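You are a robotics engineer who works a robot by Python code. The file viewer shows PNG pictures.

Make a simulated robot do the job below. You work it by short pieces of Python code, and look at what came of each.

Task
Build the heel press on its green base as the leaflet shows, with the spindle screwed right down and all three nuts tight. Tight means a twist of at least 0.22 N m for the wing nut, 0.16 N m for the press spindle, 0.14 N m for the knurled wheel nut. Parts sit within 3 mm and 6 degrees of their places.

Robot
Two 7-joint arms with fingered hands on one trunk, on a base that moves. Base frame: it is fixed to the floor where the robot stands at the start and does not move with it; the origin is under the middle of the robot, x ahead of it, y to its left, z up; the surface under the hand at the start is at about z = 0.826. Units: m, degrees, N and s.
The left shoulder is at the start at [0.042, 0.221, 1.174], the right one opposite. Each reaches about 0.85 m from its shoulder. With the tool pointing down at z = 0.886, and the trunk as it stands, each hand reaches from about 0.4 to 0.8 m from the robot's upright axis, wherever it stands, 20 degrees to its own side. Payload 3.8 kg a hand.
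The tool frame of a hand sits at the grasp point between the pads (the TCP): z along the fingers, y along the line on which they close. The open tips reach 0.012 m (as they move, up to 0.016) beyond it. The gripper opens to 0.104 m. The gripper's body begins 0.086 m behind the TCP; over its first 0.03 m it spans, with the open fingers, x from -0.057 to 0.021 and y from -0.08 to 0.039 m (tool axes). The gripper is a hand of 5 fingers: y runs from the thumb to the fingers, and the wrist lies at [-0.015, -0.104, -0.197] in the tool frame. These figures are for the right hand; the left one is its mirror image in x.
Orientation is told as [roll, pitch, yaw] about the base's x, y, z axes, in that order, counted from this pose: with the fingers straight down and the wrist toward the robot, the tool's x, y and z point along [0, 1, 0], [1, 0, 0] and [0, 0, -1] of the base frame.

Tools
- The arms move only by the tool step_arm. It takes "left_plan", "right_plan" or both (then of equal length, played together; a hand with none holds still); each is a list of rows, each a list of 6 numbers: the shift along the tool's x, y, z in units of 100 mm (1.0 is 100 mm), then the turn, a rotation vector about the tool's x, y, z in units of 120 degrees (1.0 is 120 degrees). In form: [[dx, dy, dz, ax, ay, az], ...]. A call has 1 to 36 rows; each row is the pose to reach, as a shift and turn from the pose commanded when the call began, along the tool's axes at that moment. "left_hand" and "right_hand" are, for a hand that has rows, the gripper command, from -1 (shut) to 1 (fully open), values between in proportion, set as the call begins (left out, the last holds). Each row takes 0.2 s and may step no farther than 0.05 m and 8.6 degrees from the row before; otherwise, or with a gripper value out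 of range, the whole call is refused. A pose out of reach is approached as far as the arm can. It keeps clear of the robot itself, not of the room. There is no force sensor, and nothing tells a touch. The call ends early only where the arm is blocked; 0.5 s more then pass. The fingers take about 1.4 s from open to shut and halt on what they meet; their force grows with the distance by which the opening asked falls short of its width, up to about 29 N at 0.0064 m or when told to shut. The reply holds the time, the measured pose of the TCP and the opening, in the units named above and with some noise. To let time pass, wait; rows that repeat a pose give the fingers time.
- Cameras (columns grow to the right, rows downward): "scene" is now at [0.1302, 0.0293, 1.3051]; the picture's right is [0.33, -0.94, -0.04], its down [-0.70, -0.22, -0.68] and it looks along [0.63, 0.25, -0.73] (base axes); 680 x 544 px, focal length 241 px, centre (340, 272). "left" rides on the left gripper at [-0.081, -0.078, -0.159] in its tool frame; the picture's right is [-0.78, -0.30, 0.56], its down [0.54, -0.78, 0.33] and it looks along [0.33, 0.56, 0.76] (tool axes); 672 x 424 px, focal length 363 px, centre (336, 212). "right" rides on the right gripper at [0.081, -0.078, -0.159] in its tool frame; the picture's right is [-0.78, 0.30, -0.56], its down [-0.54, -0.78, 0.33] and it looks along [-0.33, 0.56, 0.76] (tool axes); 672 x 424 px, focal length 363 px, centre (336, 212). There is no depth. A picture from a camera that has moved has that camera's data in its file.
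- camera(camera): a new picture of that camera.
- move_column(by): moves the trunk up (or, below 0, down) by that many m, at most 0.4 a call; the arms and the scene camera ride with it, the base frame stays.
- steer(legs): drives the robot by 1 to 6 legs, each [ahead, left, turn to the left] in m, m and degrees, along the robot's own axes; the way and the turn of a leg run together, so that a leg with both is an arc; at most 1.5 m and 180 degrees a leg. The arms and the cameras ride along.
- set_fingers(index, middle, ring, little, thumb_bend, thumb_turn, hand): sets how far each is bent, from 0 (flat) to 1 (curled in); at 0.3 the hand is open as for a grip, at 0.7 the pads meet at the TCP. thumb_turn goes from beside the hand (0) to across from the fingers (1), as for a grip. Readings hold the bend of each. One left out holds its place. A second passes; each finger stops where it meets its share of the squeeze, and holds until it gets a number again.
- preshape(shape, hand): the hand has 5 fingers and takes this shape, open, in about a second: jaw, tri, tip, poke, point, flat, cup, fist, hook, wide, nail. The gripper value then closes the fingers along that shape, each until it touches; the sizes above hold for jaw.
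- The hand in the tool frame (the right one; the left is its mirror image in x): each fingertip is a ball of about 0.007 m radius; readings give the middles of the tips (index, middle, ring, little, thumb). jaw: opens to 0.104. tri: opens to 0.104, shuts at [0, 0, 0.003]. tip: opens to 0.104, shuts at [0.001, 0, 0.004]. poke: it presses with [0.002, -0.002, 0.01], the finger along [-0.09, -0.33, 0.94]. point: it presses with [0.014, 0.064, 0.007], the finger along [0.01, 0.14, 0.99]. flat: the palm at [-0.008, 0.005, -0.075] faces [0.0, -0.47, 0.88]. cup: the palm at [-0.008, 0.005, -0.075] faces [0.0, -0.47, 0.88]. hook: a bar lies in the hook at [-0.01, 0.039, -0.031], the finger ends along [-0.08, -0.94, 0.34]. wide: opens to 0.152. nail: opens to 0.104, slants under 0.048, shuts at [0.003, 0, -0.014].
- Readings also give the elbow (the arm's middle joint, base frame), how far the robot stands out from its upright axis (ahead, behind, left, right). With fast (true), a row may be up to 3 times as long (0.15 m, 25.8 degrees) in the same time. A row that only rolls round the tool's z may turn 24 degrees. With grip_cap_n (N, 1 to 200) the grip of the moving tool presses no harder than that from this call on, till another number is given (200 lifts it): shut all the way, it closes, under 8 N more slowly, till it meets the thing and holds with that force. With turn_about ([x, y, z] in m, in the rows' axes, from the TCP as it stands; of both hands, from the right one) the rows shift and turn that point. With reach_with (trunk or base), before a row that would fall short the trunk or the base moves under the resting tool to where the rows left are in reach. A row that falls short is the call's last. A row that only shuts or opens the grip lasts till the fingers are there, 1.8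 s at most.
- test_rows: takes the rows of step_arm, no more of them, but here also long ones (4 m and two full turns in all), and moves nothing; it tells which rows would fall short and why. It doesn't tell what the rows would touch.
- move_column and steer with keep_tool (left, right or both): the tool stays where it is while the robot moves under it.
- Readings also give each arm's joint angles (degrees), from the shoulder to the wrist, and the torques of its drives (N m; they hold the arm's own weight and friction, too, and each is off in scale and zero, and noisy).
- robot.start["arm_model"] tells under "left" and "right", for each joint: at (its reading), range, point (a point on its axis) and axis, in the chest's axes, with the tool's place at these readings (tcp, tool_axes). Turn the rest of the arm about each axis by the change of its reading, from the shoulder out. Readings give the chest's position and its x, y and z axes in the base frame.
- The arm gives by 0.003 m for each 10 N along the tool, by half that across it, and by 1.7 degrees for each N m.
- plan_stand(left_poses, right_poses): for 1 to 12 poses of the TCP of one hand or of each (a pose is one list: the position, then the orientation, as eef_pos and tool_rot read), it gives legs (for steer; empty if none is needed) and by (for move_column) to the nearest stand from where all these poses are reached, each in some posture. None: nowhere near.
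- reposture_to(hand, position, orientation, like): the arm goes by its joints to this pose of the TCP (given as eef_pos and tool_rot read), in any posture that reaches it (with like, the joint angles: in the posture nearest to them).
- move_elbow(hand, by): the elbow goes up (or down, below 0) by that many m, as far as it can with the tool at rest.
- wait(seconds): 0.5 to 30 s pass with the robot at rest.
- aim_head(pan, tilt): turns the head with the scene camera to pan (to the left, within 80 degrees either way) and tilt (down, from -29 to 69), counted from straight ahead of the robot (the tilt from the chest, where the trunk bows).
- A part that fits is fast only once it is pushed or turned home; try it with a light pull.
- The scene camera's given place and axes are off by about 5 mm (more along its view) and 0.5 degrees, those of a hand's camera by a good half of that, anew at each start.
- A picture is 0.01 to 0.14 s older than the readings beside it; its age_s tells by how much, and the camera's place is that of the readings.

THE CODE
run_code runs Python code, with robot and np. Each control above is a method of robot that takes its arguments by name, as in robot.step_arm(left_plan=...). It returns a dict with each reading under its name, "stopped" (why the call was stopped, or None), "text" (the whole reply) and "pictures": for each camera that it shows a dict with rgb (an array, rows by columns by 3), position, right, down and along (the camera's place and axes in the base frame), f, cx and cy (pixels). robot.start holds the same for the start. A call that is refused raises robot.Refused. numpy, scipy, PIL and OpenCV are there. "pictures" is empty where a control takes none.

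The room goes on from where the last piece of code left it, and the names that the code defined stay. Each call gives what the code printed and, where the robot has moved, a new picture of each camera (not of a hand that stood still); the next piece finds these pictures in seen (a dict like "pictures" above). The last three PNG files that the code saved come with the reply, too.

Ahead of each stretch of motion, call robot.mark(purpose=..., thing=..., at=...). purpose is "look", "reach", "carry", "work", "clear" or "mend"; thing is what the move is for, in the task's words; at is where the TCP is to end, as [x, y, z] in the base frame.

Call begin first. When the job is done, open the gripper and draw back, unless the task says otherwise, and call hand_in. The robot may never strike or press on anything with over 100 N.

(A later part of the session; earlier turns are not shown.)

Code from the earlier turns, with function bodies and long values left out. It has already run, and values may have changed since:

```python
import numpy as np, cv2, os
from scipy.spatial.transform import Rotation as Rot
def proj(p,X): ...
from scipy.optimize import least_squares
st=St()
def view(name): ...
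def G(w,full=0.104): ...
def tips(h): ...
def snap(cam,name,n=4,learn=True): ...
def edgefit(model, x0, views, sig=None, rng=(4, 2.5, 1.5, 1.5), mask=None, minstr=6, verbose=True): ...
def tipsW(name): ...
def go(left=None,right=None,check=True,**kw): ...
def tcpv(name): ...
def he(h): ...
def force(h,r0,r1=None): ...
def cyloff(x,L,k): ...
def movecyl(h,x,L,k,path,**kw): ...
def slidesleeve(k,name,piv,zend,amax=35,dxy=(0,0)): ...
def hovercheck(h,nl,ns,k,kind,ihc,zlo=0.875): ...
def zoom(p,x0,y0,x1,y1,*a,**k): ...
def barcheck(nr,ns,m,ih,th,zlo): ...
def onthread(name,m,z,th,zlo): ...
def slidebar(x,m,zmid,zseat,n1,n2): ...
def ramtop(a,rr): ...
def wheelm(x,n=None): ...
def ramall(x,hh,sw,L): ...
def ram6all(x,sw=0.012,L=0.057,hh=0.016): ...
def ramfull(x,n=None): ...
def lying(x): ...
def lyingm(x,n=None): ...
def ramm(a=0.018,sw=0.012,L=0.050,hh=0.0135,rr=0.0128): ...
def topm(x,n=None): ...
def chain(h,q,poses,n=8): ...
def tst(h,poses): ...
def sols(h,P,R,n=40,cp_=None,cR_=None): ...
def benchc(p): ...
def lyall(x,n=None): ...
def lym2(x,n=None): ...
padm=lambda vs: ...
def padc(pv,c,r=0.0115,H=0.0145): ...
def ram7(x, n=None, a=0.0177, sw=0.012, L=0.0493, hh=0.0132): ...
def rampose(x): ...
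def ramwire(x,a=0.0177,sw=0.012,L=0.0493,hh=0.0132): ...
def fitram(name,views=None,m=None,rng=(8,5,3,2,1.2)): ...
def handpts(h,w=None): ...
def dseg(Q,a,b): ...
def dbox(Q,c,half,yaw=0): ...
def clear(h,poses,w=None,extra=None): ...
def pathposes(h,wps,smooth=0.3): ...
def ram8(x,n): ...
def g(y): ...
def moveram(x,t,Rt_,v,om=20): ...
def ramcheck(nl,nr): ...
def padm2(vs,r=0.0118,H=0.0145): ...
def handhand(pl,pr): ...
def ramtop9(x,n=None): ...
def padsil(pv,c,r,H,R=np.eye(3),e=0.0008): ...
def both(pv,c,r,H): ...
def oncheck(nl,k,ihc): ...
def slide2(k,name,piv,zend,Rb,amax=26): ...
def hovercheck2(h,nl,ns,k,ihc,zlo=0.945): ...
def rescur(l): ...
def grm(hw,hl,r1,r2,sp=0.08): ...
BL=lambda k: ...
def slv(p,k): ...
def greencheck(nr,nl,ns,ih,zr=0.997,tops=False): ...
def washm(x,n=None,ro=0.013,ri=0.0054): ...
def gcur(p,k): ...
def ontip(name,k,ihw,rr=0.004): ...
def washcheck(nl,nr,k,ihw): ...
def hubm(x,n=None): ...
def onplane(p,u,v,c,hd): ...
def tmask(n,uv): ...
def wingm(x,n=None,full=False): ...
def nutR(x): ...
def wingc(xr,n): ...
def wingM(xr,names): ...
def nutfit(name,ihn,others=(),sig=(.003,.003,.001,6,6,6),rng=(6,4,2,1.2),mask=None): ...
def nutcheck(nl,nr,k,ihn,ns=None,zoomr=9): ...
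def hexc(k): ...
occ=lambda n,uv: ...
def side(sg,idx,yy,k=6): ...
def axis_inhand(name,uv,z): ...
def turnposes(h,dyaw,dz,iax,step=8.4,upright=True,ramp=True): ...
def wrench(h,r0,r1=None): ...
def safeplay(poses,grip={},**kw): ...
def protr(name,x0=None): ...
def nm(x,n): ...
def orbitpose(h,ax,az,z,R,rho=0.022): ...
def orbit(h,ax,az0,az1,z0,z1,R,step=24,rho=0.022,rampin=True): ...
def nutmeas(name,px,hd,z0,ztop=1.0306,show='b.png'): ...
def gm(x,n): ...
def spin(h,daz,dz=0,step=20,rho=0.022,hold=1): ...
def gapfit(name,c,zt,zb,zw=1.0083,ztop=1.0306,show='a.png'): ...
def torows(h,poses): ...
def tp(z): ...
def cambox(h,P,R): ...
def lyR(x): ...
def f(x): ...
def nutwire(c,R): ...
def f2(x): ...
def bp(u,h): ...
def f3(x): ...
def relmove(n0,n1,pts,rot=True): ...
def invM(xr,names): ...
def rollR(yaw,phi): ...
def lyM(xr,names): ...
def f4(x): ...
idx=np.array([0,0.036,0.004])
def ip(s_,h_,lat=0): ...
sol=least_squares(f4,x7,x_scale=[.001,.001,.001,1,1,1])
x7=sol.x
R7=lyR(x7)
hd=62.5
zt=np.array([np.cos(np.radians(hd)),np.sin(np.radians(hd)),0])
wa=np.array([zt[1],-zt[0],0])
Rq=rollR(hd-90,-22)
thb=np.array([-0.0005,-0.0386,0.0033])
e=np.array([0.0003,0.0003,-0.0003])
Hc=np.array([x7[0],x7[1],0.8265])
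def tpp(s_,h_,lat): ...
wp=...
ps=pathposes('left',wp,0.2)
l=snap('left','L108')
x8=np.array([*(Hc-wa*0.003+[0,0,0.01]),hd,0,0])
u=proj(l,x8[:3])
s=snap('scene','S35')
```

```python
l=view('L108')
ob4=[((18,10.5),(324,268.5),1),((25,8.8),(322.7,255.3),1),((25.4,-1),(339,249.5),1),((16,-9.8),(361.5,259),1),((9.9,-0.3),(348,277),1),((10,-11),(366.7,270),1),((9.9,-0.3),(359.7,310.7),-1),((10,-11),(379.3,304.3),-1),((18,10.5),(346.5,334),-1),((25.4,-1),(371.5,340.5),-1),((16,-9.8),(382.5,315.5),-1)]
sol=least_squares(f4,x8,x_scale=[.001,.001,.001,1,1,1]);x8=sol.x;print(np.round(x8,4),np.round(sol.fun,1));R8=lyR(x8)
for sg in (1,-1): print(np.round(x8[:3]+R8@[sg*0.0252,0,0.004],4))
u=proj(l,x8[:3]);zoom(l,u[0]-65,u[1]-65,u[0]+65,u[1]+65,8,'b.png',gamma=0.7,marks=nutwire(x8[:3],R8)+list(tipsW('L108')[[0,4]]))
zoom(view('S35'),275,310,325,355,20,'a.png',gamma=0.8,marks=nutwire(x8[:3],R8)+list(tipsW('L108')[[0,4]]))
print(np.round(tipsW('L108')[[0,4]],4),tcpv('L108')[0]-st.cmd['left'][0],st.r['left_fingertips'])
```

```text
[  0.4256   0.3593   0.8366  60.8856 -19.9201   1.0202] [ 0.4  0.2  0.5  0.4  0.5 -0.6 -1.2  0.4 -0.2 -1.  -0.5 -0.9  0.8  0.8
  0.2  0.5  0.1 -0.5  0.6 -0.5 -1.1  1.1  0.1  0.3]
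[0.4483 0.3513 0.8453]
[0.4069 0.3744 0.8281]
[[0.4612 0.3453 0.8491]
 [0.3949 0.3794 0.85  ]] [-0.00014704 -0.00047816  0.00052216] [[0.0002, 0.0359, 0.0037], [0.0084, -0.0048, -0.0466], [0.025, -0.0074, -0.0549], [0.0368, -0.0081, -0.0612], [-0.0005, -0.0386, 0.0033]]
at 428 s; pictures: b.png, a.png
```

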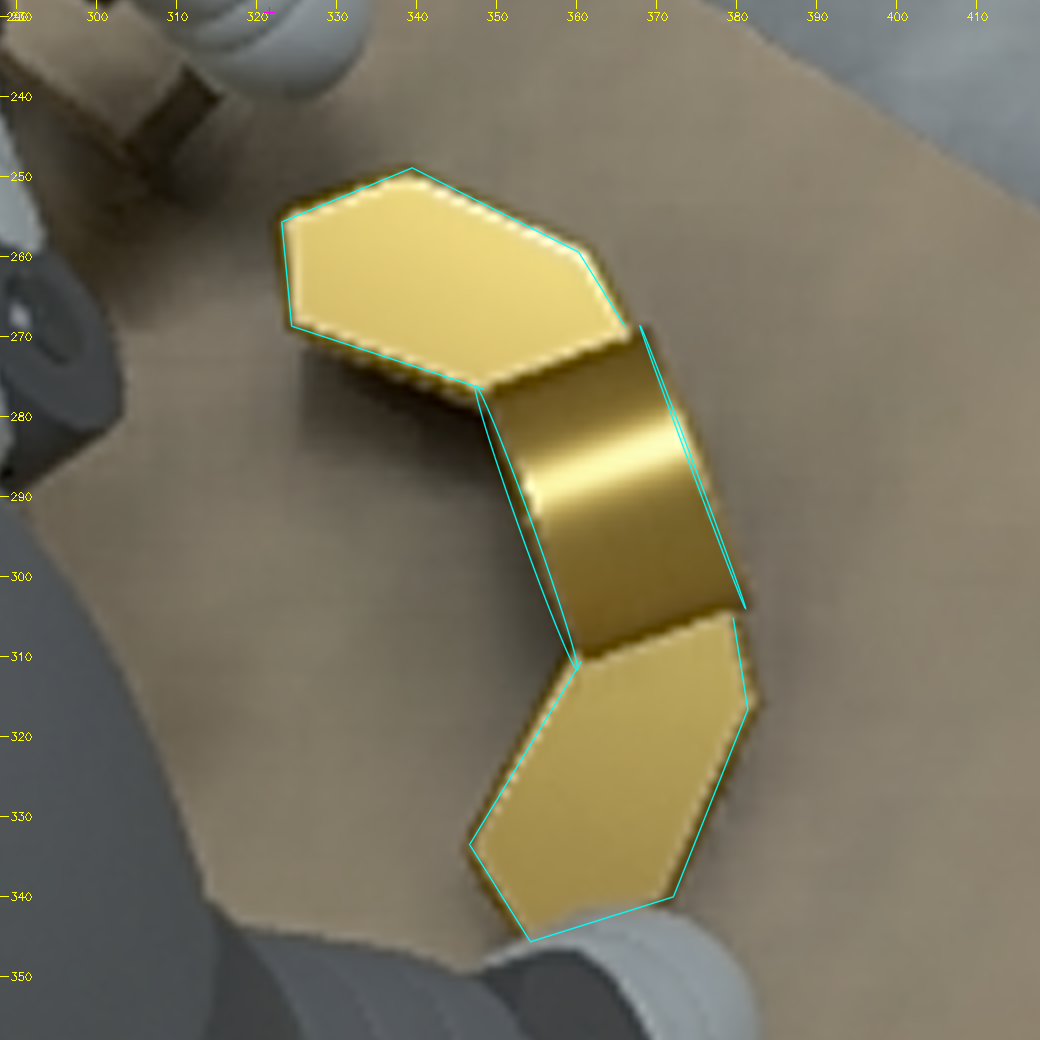

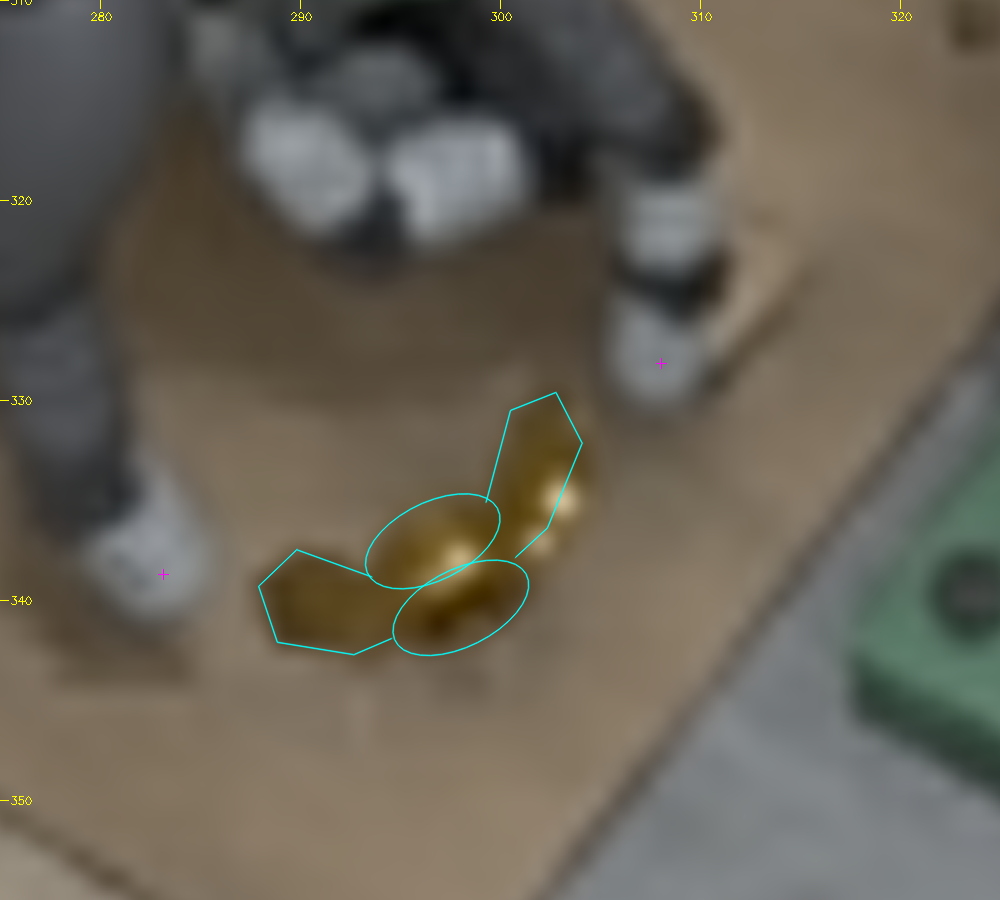

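```python
hd=61.0;zt=np.array([np.cos(np.radians(hd)),np.sin(np.radians(hd)),0]);wa=np.array([zt[1],-zt[0],0])
Rq=rollR(hd-90,-22);idx=np.array([0.0002,0.0359,0.0037]);e=np.array([0.0,0.0,0.0002])
Hc=np.array([x8[0],x8[1],0.8265])
wp=[(ip(0.003,0.029,0.033),Rq,0.03),(ip(0.0015,0.029,0.0215),Rq,0.03),(ip(0.0015,0.026,0.0212),Rq,0.012),(ip(0.0015,0.0222,0.0215),Rq,0.004)]
go(left=wp,smooth=0.2)
l=snap('left','L109')
x9=np.array([*(Hc+wa*0.0016+[0,0,0.01]),hd,-10,0])
u=proj(l,x9[:3]);zoom(l,u[0]-65,u[1]-65,u[0]+65,u[1]+65,8,'b.png',gamma=0.7,marks=nutwire(x9[:3],lyR(x9))+list(tipsW('L109')[[0,4]]))
s=snap('scene','S36');zoom(s,275,310,325,355,20,'a.png',gamma=0.8,marks=nutwire(x9[:3],lyR(x9)))
print(np.round(tipsW('L109')[[0,4]],4),tcpv('L109')[0]-st.cmd['left'][0])
```

```text
t=430.3 stopped=None
 left pos [0.4137 0.3716 0.8525] rot [-22.0, 0.2, -29.0] w 0.0591 err(mm) [-0.6  2.9  0.5] (deg) [0.1 0.2 0. ]
   q [63.5, 67.9, -100.5, 81.7, 140.5, -39.8, -60.5] tq [11.35, 4.71, 7.02, 0.06, 0.59, -0.03, 0.08] elbow [0.1071, 0.4801, 1.2328]
 TEXT: ["left joints allow a turn about the tool's z of: [80.0, -20.0]"]
[[0.4447 0.3524 0.8482]
 [0.3792 0.3879 0.8491]] [-0.00048476  0.00209608 -0.00015696]
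at 430 s; pictures: scene, left, b.png, a.png
```

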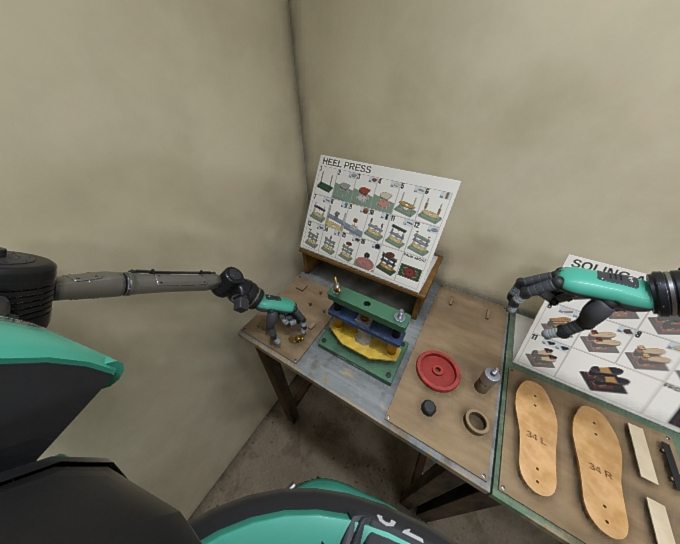

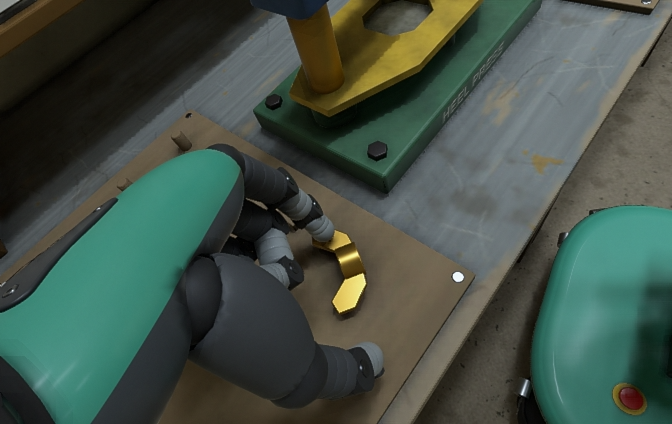

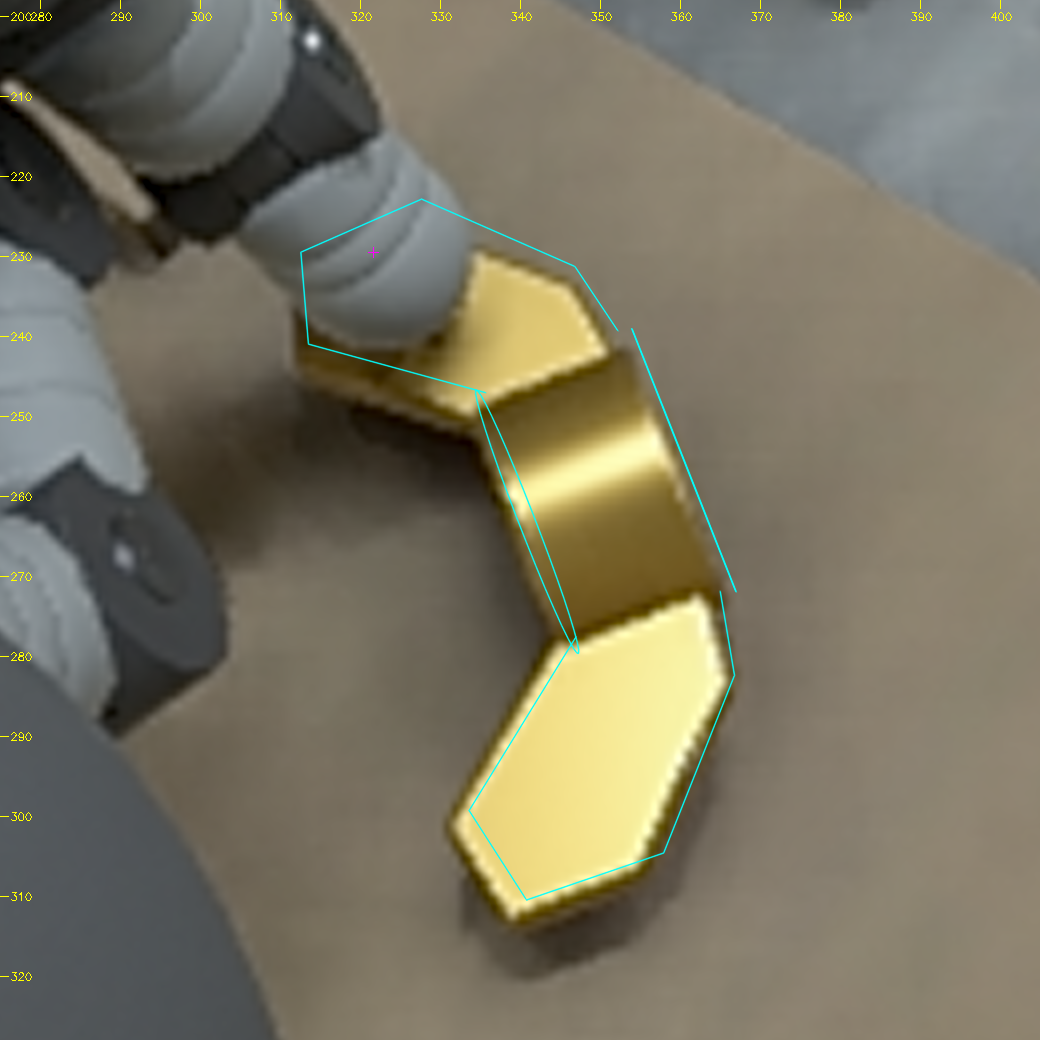

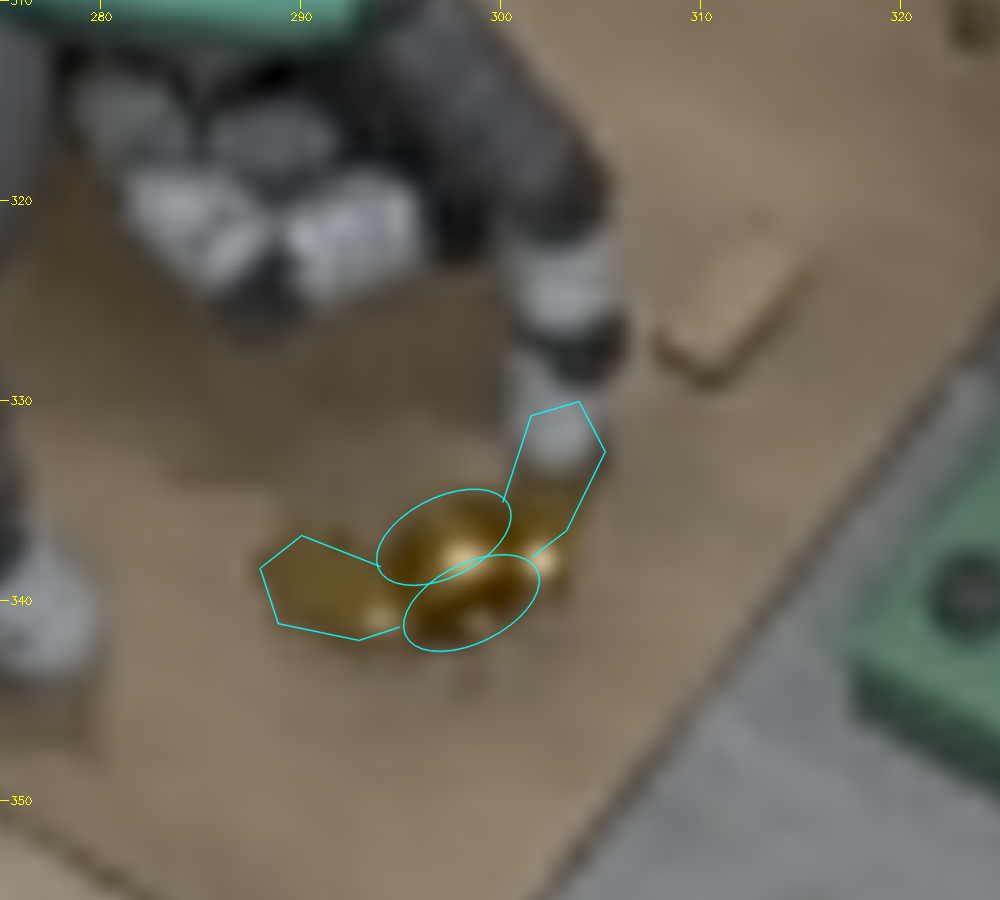

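```python
l=view('L109')
ob4=[((18,10.5),(311.7,243.3),1),((16,-9.8),(346.5,233.5),1),((9.9,-0.3),(334.3,250),1),((10,-11),(351,242),1),((9.9,-0.3),(344.5,278.7),-1),((10,-11),(363,272),-1),((18,10.5),(331.2,300.5),-1),((25,8.8),(339,313),-1),((25.4,-1),(355.7,305.5),-1),((16,-9.8),(366.3,283.3),-1)]
sol=least_squares(f4,x9,x_scale=[.001,.001,.001,1,1,1]);x9=sol.x;print(np.round(x9,4),np.round(sol.fun,1));R9=lyR(x9)
J_=sol.jac;print('sd',np.round(np.sqrt(np.diag(np.linalg.inv(J_.T@J_)))*0.6,4))
for sg in (1,-1): print(np.round(x9[:3]+R9@[sg*0.0252,0,0.004],4))
T=(tipsW('L109')[0]-x9[:3])@R9;print('index in nut frame',np.round(T*1000,1))
u=proj(l,x9[:3]);zoom(l,u[0]-65,u[1]-65,u[0]+65,u[1]+65,8,'b.png',gamma=0.7,marks=nutwire(x9[:3],R9)+list(tipsW('L109')[[0,4]]))
l2=snap('left','L110');print(np.abs(l2['rgb']-l['rgb'])[225:315,305:370].mean())
```

```text
[ 0.4266  0.36    0.8369 61.3811 -4.1791  0.2591] [ 0.9  0.4 -0.8  0.3 -0.4 -1.2  0.  -0.2  0.7  1.   0.3  0.7  0.4  0.1
 -0.3 -1.3  0.4  0.1 -1.1  0.1  0.4  0.1]
sd [3.0000e-04 2.0000e-04 6.0000e-04 3.7130e-01 1.2335e+00 1.3991e+00]
[0.4506 0.3515 0.8387]
[0.4065 0.3756 0.835 ]
index in nut frame [20.3 -9.9  2. ]
1.0358405
at 430 s; pictures: b.png
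```

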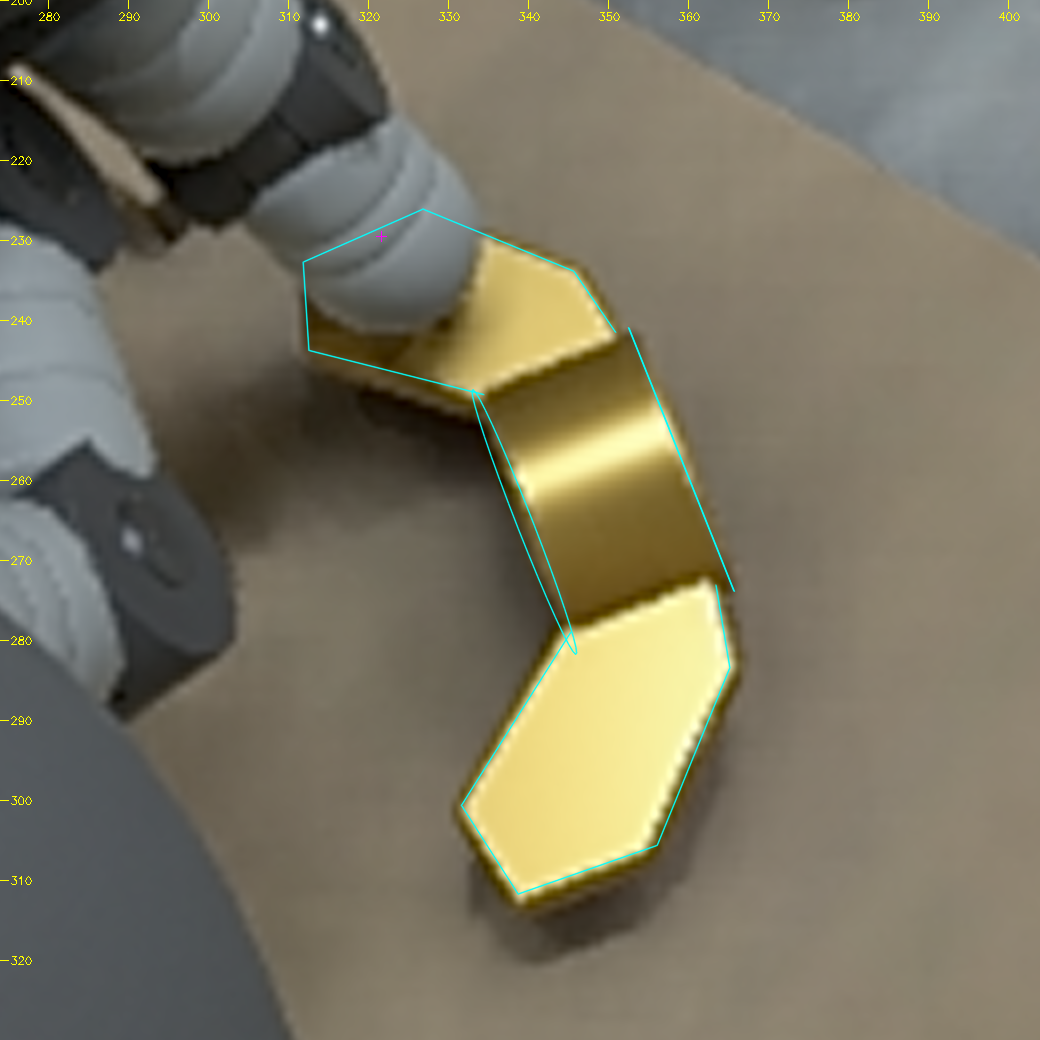

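```python
hd=61.4;zt=np.array([np.cos(np.radians(hd)),np.sin(np.radians(hd)),0]);wa=np.array([zt[1],-zt[0],0])
Rq=rollR(hd-90,-22);e=np.array([0.0,0.0006,0.0])
Hc=np.array([x9[0],x9[1],0.8265])
wp=[(ip(0.002,0.0245,0.024),Rq,0.012),(ip(0.0038,0.023,0.0365),Rq,0.03),(ip(0.0038,0.0105,0.037),Rq,0.025)]
go(left=wp,smooth=0.2);tips('left')
l=snap('left','L111')
u=proj(l,x9[:3]);zoom(l,u[0]-65,u[1]-65,u[0]+65,u[1]+65,8,'b.png',gamma=0.7,marks=nutwire(x9[:3],lyR(x9))+list(tipsW('L111')[[0,4]]))
s=snap('scene','S37');zoom(s,275,310,325,355,20,'a.png',gamma=0.8,marks=nutwire(x9[:3],lyR(x9)))
print(np.round(tipsW('L111')[[0,4]],4),tcpv('L111')[0]-st.cmd['left'][0])
```

```text
t=432.2 stopped=None
 left pos [0.4311 0.365  0.8402] rot [-22.0, 0.2, -29.0] w 0.0590 err(mm) [ 1.1  1.7 -0.3] (deg) [ 0.1  0.2 -0.4]
   q [64.2, 63.6, -102.3, 77.4, 142.9, -39.3, -61.8] tq [11.77, 4.43, 7.19, 0.4, 0.56, -0.02, 0.05] elbow [0.1236, 0.4717, 1.2235]
 TEXT: ["left joints allow a turn about the tool's z of: [60.0, -20.0]"]
left tip w 0.059 bend [0.47, 0.93, 0.95, 0.96, 0.47, 1.0] tips [[0.0002, 0.0359, 0.0037], [0.0084, -0.0048, -0.0466], [0.025, -0.0074, -0.0549], [0.0368, -0.0081, -0.0612], [-0.0005, -0.0386, 0.0033]]
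[[0.4605 0.3467 0.837 ]
 [0.395  0.3822 0.8378]] [-3.60832797e-04  1.77039267e-03  6.50353032e-05]
at 432 s; pictures: scene, left, b.png, a.png
```

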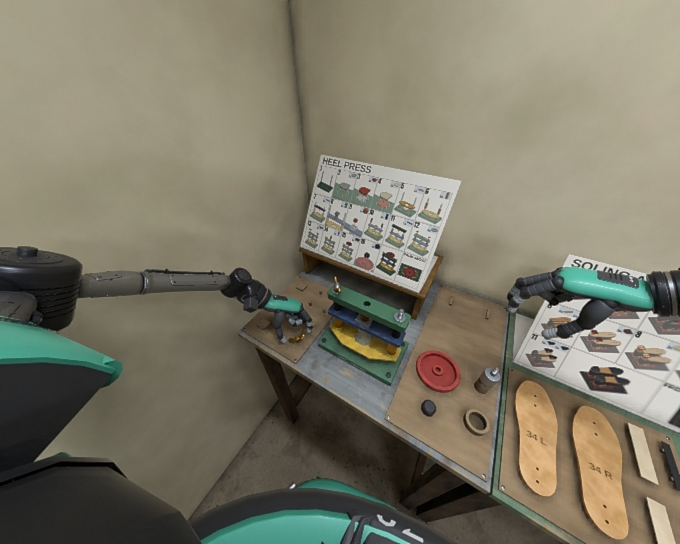

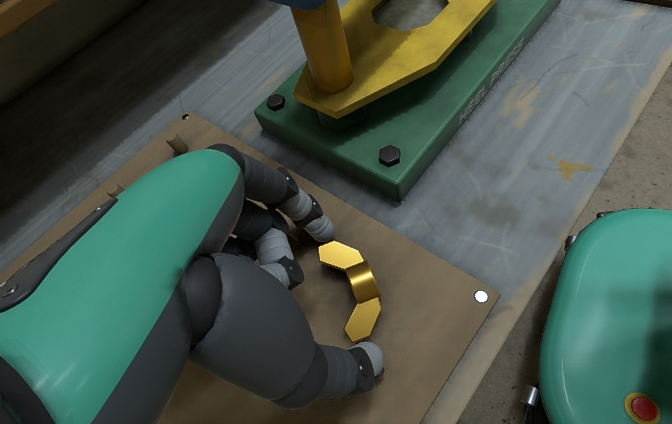

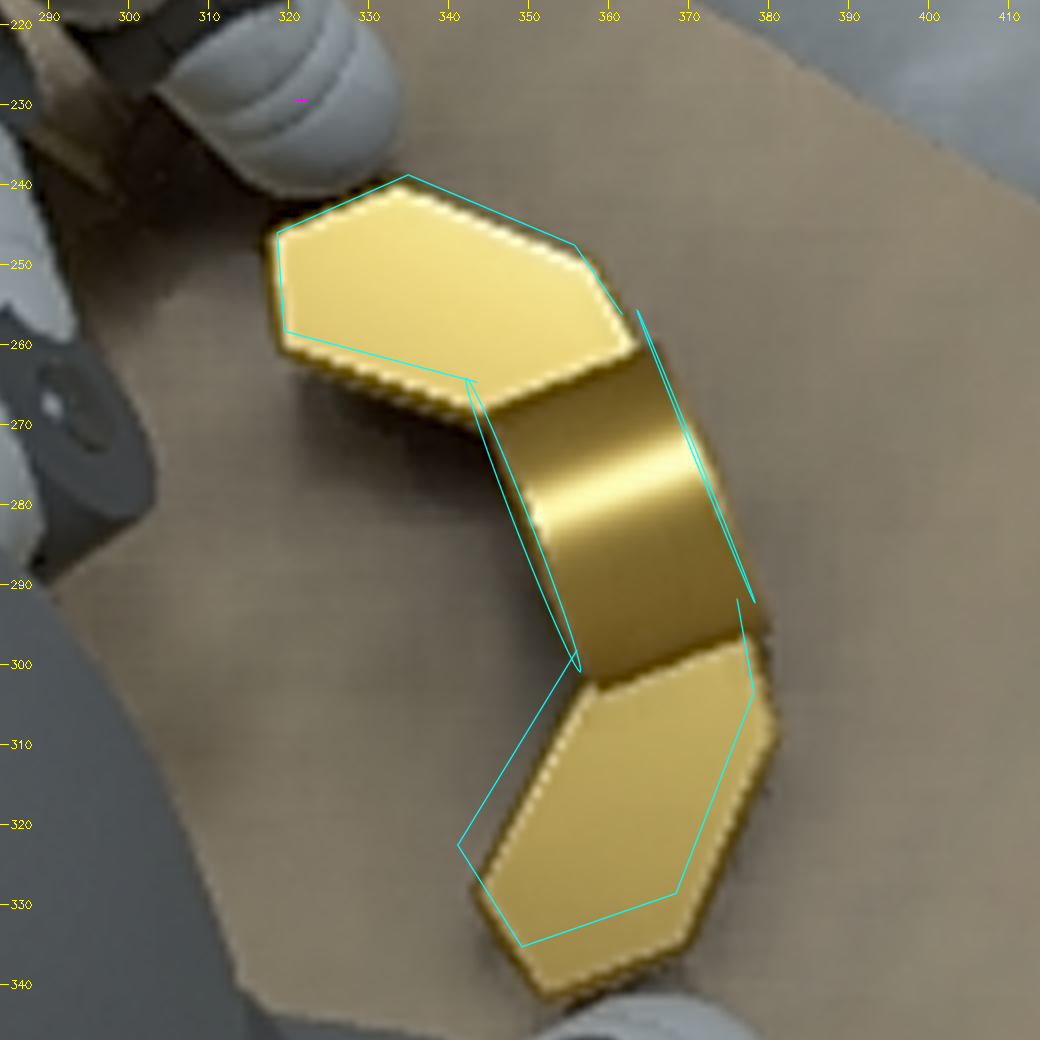

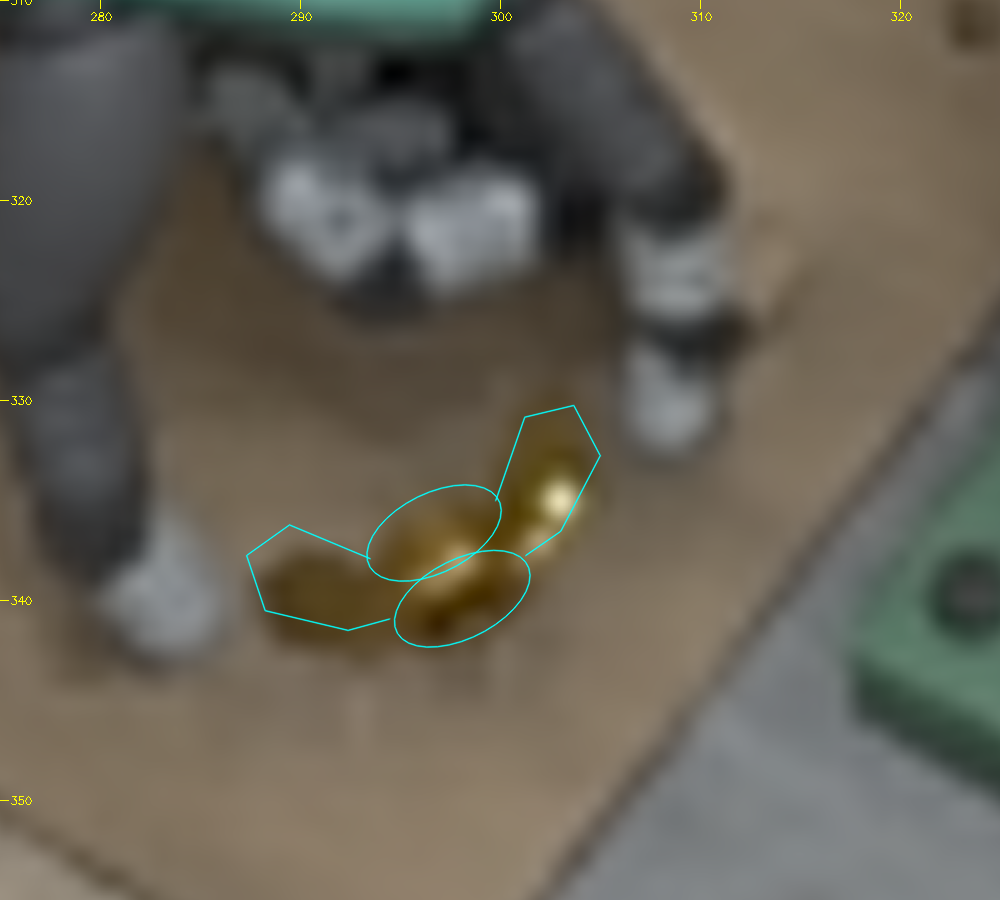

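```python
l=view('L111')
ob4=[((18,10.5),(319,260.5),1),((25,8.8),(317.5,246.3),1),((25.4,-1),(333.8,240),1),((16,-9.8),(357.5,249.5),1),((9.9,-0.3),(344,269),1),((10,-11),(363.7,260.7),1),((9.9,-0.3),(358.3,303.3),-1),((10,-11),(378,296.3),-1),((18,10.5),(343,328.5),-1),((25,8.8),(352,341.7),-1),((25.4,-1),(370,335),-1),((16,-9.8),(381,308),-1)]
sol=least_squares(f4,x8,x_scale=[.001,.001,.001,1,1,1]);xa=sol.x;print(np.round(xa,4),np.round(sol.fun,1))
hd=xa[3];zt=np.array([np.cos(np.radians(hd)),np.sin(np.radians(hd)),0]);wa=np.array([zt[1],-zt[0],0])
Rq=rollR(hd-90,-22);e=np.array([0.0,0.0012,0.0]);mid=np.array([0,-0.001,0.004])
Hc=np.array([xa[0],xa[1],0.8265])
def mp(s_,h_,lat=0): return Hc+zt*s_+wa*lat+[0,0,h_]-Rq@mid-e
go(left=[(mp(0.005,0.030,0.002),Rq,0.04)],smooth=0.2,quiet=True)
go(left=[(mp(0.0055,0.029,0.002),Rq,0.002),(mp(0.0055,0.0145,0.0028),Rq,0.012)],gl=G(0.029),smooth=0.2);tips('left')
l=snap('left','L112')
xb=np.array([*(Hc+wa*0.0031+zt*0.0052+[0,0,0.0085]),hd,0,-31])
u=proj(l,xb[:3]);zoom(l,u[0]-65,u[1]-65,u[0]+65,u[1]+65,8,'b.png',gamma=0.7,marks=nutwire(xb[:3],lyR(xb))+list(tipsW('L112')[[0,4]]))
s=snap('scene','S38');zoom(s,275,310,325,355,20,'a.png',gamma=0.8,marks=nutwire(xb[:3],lyR(xb)))
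print(np.round(tipsW('L112')[[0,4]],4),tcpv('L112')[0]-st.cmd['left'][0])
```

```text
[  0.4248   0.3612   0.837   61.2137 -16.2977   1.2245] [ 0.2  0.1  0.3  0.9  0.9 -0.2 -0.8  0.5 -0.1 -1.5 -0.6 -0.9 -0.4  1.1
 -0.1  0.5  0.6 -0.3 -0.1 -0.7  0.9 -0.6 -0.8  1.3  0.5  0.4]
t=436.7 stopped=None
 left pos [0.4326 0.3661 0.8475] rot [-22.0, 0.1, -28.9] w 0.0297 err(mm) [1.1 1.8 2.8] (deg) [ 0.   0.1 -0.1]
   q [64.1, 64.0, -101.2, 77.7, 141.9, -40.0, -60.9] tq [10.12, 4.07, 5.53, 0.61, 0.2, -0.04, 0.06] elbow [0.1254, 0.4701, 1.2237]
 TEXT: ["left joints allow a turn about the tool's z of: [60.0, -20.0]"]
left tip w 0.0297 bend [0.59, 0.93, 0.95, 0.96, 0.59, 1.0] tips [[0.0002, 0.0202, 0.0045], [0.0084, -0.0048, -0.0466], [0.025, -0.0074, -0.0549], [0.0353, -0.008, -0.0622], [0.0, -0.0232, 0.0029]]
[[0.4497 0.3547 0.8422]
 [0.4119 0.376  0.8438]] [0.00125306 0.00152486 0.00180016]
at 437 s; pictures: scene, left, b.png, a.png
```

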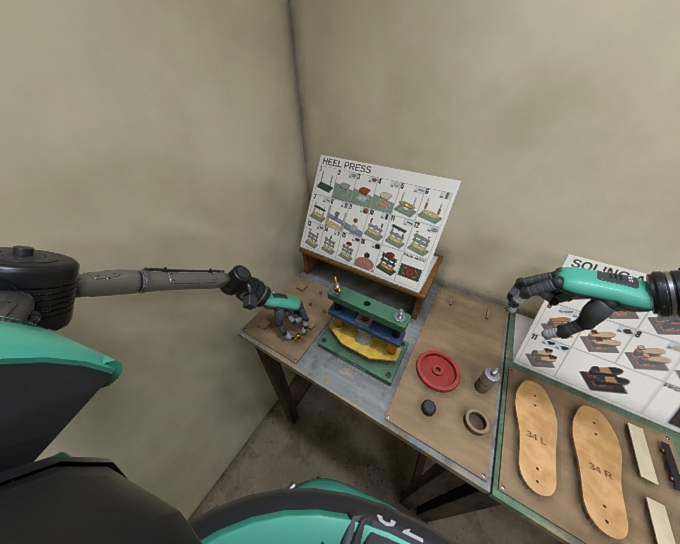

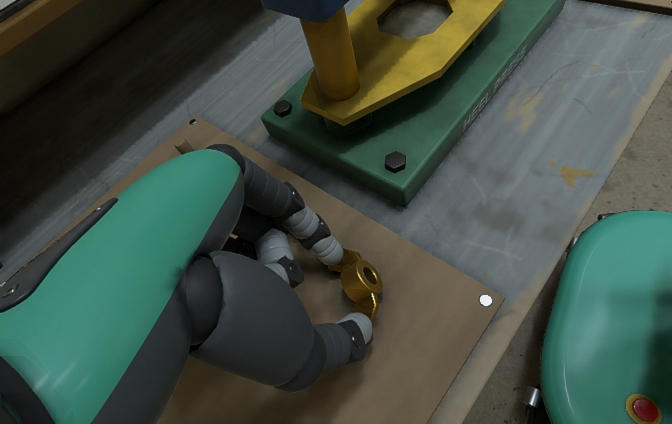

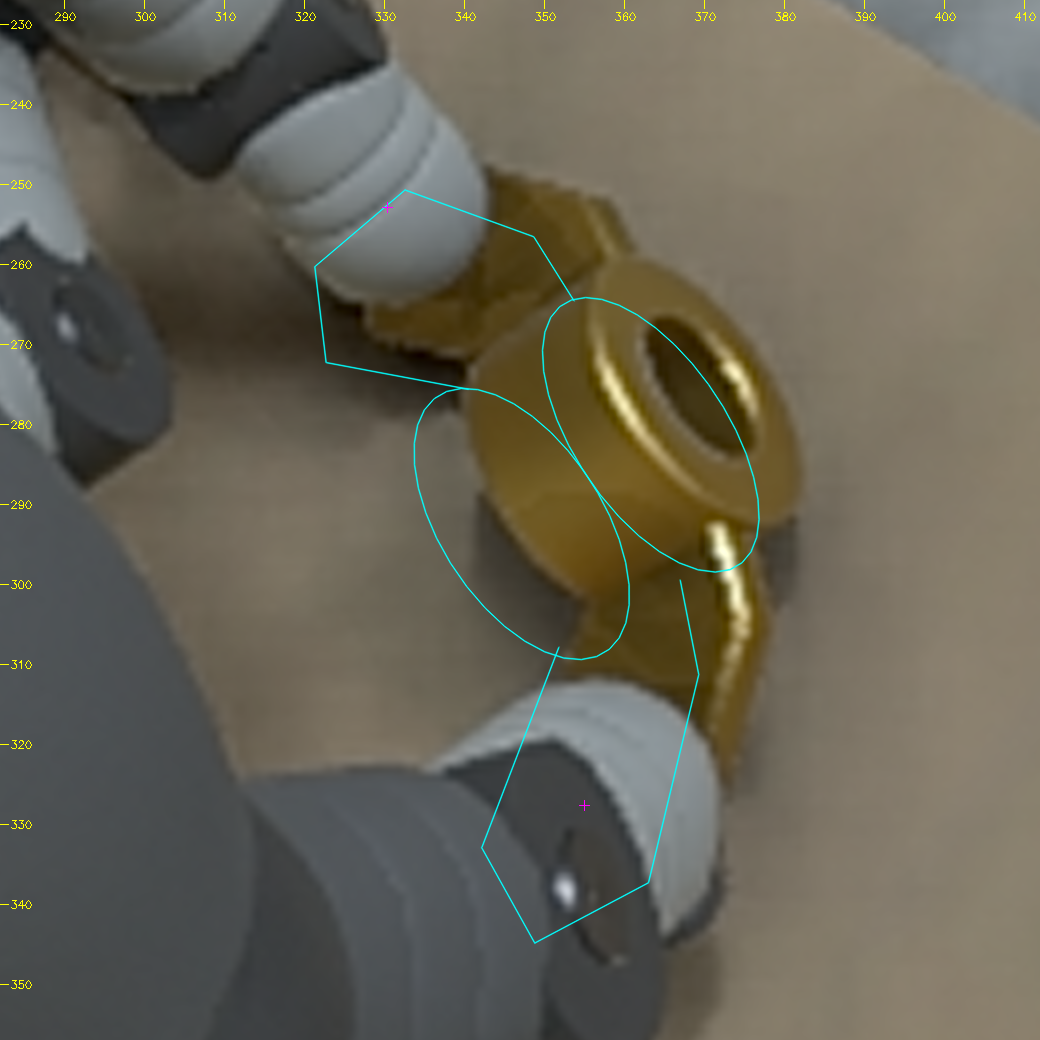

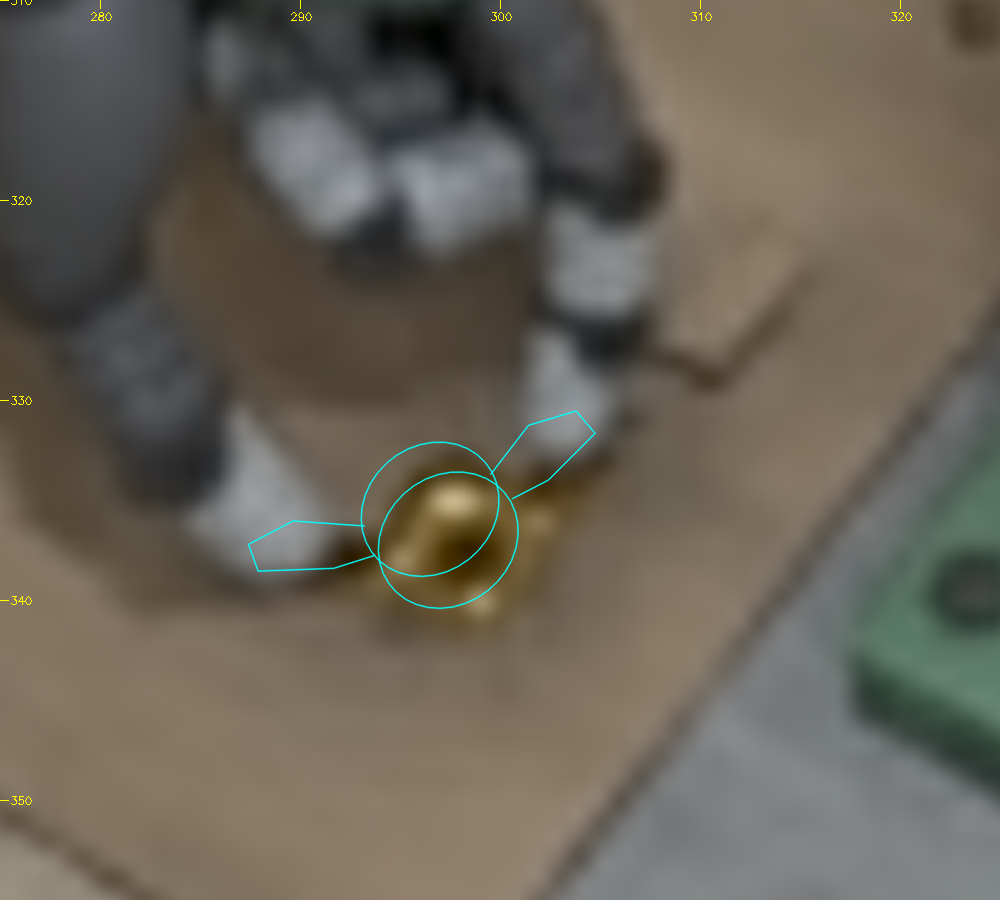

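```python
Pq=st.cmd['left'][0].copy()
go(left=[(Pq+[0,0,0.005],None,0.03)],smooth=0.1,quiet=True)
go(left=[(Pq+[0,0,0.005]-zt*0.003+wa*0.002,None,0.006)],gl=G(0.059),smooth=0.2);tips('left')
l=snap('left','L113')
x0=xb.copy();x0[:3]+=wa*0.002-zt*0.003
m=invM(x0,['L113']);xb=edgefit(m,x0,{'L113':l},sig=(.004,.004,.001,6,1,2),rng=(6,4,2,1.2),minstr=3,mask=tmask)
Rb=lyR(xb);print('tips in nut frame',np.round((tipsW('L113')[[0,4]]-xb[:3])@Rb*1000,1),tcpv('L113')[0]-st.cmd['left'][0])
u=proj(l,xb[:3]);zoom(l,u[0]-65,u[1]-65,u[0]+65,u[1]+65,8,'b.png',gamma=0.7,marks=m(xb,'L113')+list(tipsW('L113')[[0,4]]))
```

```text
t=439.2 stopped=None
 left pos [0.4318 0.3633 0.8492] rot [-22.0, 0.2, -29.0] w 0.0597 err(mm) [ 0.   2.6 -0.5] (deg) [ 0.1  0.2 -0.2]
   q [64.7, 64.5, -101.5, 79.1, 140.8, -39.5, -59.4] tq [11.31, 4.56, 7.05, 0.11, 0.59, -0.08, 0.06] elbow [0.1205, 0.4712, 1.2272]
 TEXT: ["left joints allow a turn about the tool's z of: [60.0, -20.0]"]
left tip w 0.0597 bend [0.47, 0.93, 0.95, 0.96, 0.48, 1.0] tips [[0.0004, 0.0357, 0.0044], [0.0084, -0.0048, -0.0466], [0.025, -0.0074, -0.0549], [0.0353, -0.008, -0.0622], [-0.0008, -0.0363, 0.0032]]
fit [  0.4296   0.3596   0.8351  60.1604   1.0662 -30.4909] n {'L113': 107} med 0.21
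tips in nut frame [[ 37.1 -10.8  -3. ]
 [-34.9 -10.2  -4.9]] [ 0.0009471   0.00120917 -0.00012223]
at 439 s; pictures: scene, left, b.png
```

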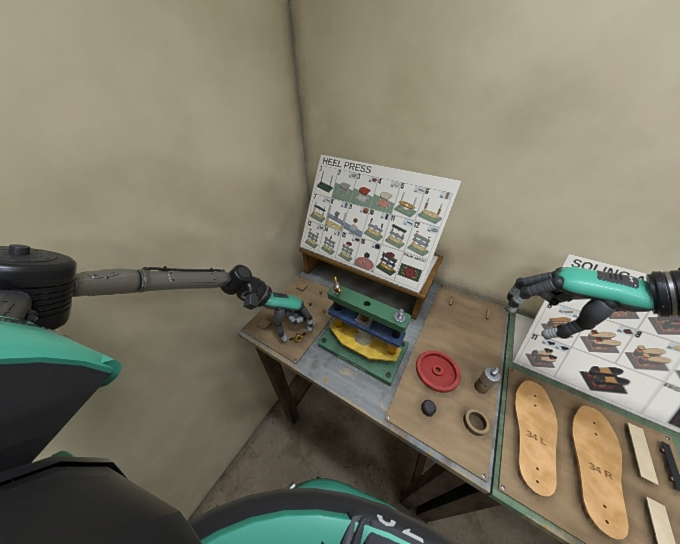

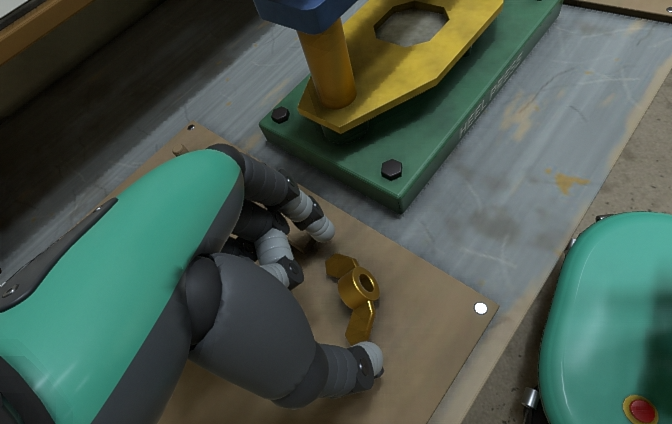

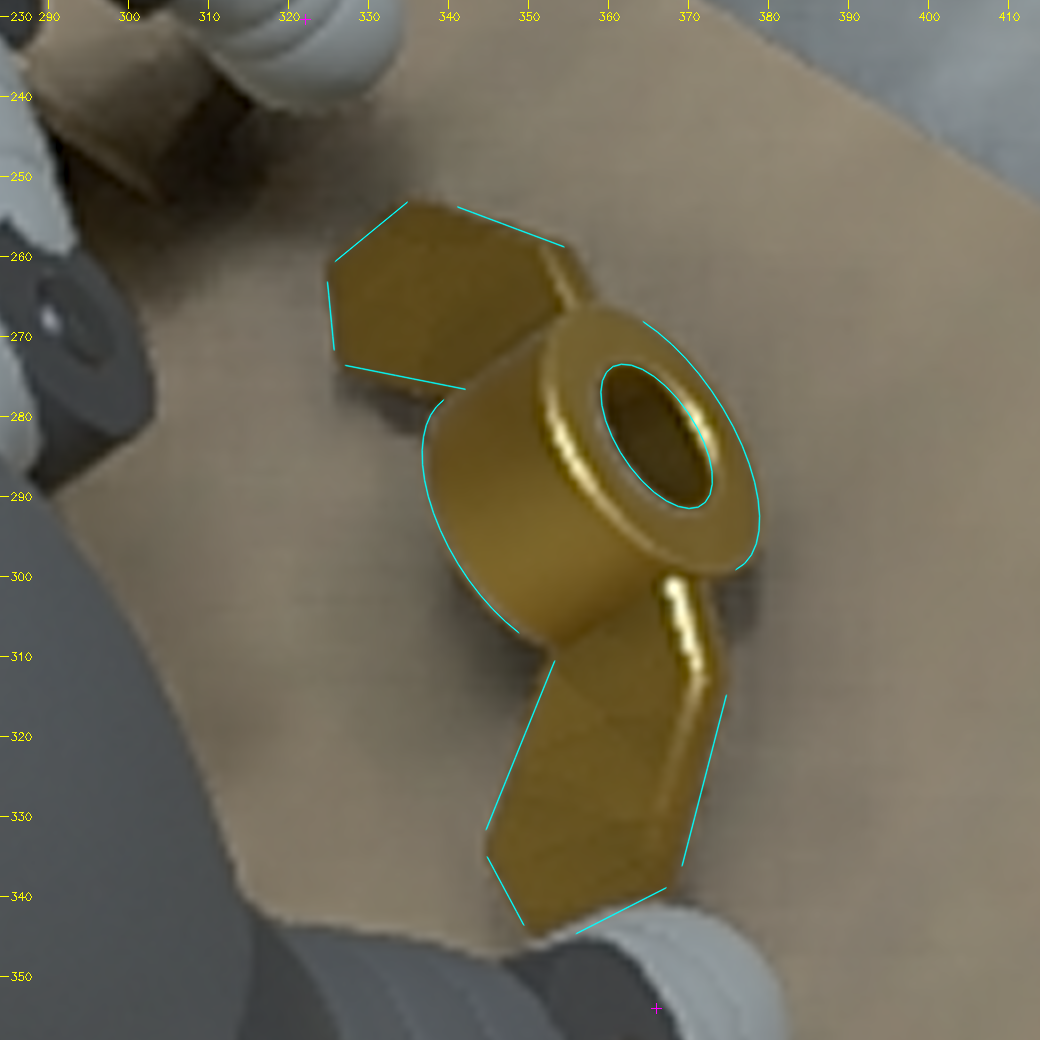

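```python
hd=60.2;zt=np.array([np.cos(np.radians(hd)),np.sin(np.radians(hd)),0]);wa=np.array([zt[1],-zt[0],0])
Rq=Rot.from_rotvec(zt*np.radians(-0.7)).as_matrix()@rollR(hd-90,-22);e=np.array([0.0006,0.0014,0.0]);mid=np.array([0,-0.001,0.0038])
print('index-thumb dz',(Rq@np.array([0.0003,0.0743,0.0008]))[2])
Hc=np.array([xb[0],xb[1],0.8265])
r0=dict(st.r)
go(left=[(mp(0.0026,0.012,-0.0005),Rq,0.025),(mp(0.0026,0.0068,-0.0005),Rq,0.015)],smooth=0.2)
print(force('left',r0))
l=snap('left','L114')
m=invM(xb,['L114']);xb2=edgefit(m,xb,{'L114':l},sig=(.003,.003,.001,3,1,1),rng=(4,2,1.2),minstr=3,mask=tmask)
Rb=lyR(xb2);print('tips in nut frame',np.round((tipsW('L114')[[0,4]]-xb2[:3])@Rb*1000,1),tcpv('L114')[0]-st.cmd['left'][0])
u=proj(l,xb[:3]);zoom(l,u[0]-70,u[1]-70,u[0]+70,u[1]+85,7,'b.png',gamma=0.7,marks=m(xb2,'L114')+list(tipsW('L114')[[0,4]]))
s=snap('scene','S39');zoom(s,275,310,325,355,20,'a.png',gamma=0.8)
```

```text
index-thumb dz 5.365784432255201e-05
t=440.5 stopped=None
 left pos [0.4324 0.3635 0.8398] rot [-21.9, -0.5, -29.6] w 0.0599 err(mm) [1.  2.1 3. ] (deg) [0.2 0.1 0.2]
   q [62.1, 63.1, -99.8, 76.4, 142.8, -40.1, -63.2] tq [10.49, 3.92, 4.72, -0.03, 0.2, 0.1, 0.03] elbow [0.1255, 0.4723, 1.2149]
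 TEXT: ["left joints allow a turn about the tool's z of: [60.0, -20.0]"]
[-0.3  0.5  4.2]
fit [  0.4288   0.3606   0.8352  59.9909   0.7003 -30.601 ] n {'L114': 110} med 0.23
tips in nut frame [[ 37.1  -1.4   3. ]
 [-36.7  -0.9   1.9]] [0.000775   0.00228894 0.00138552]
at 441 s; pictures: scene, left, b.png, a.png
```

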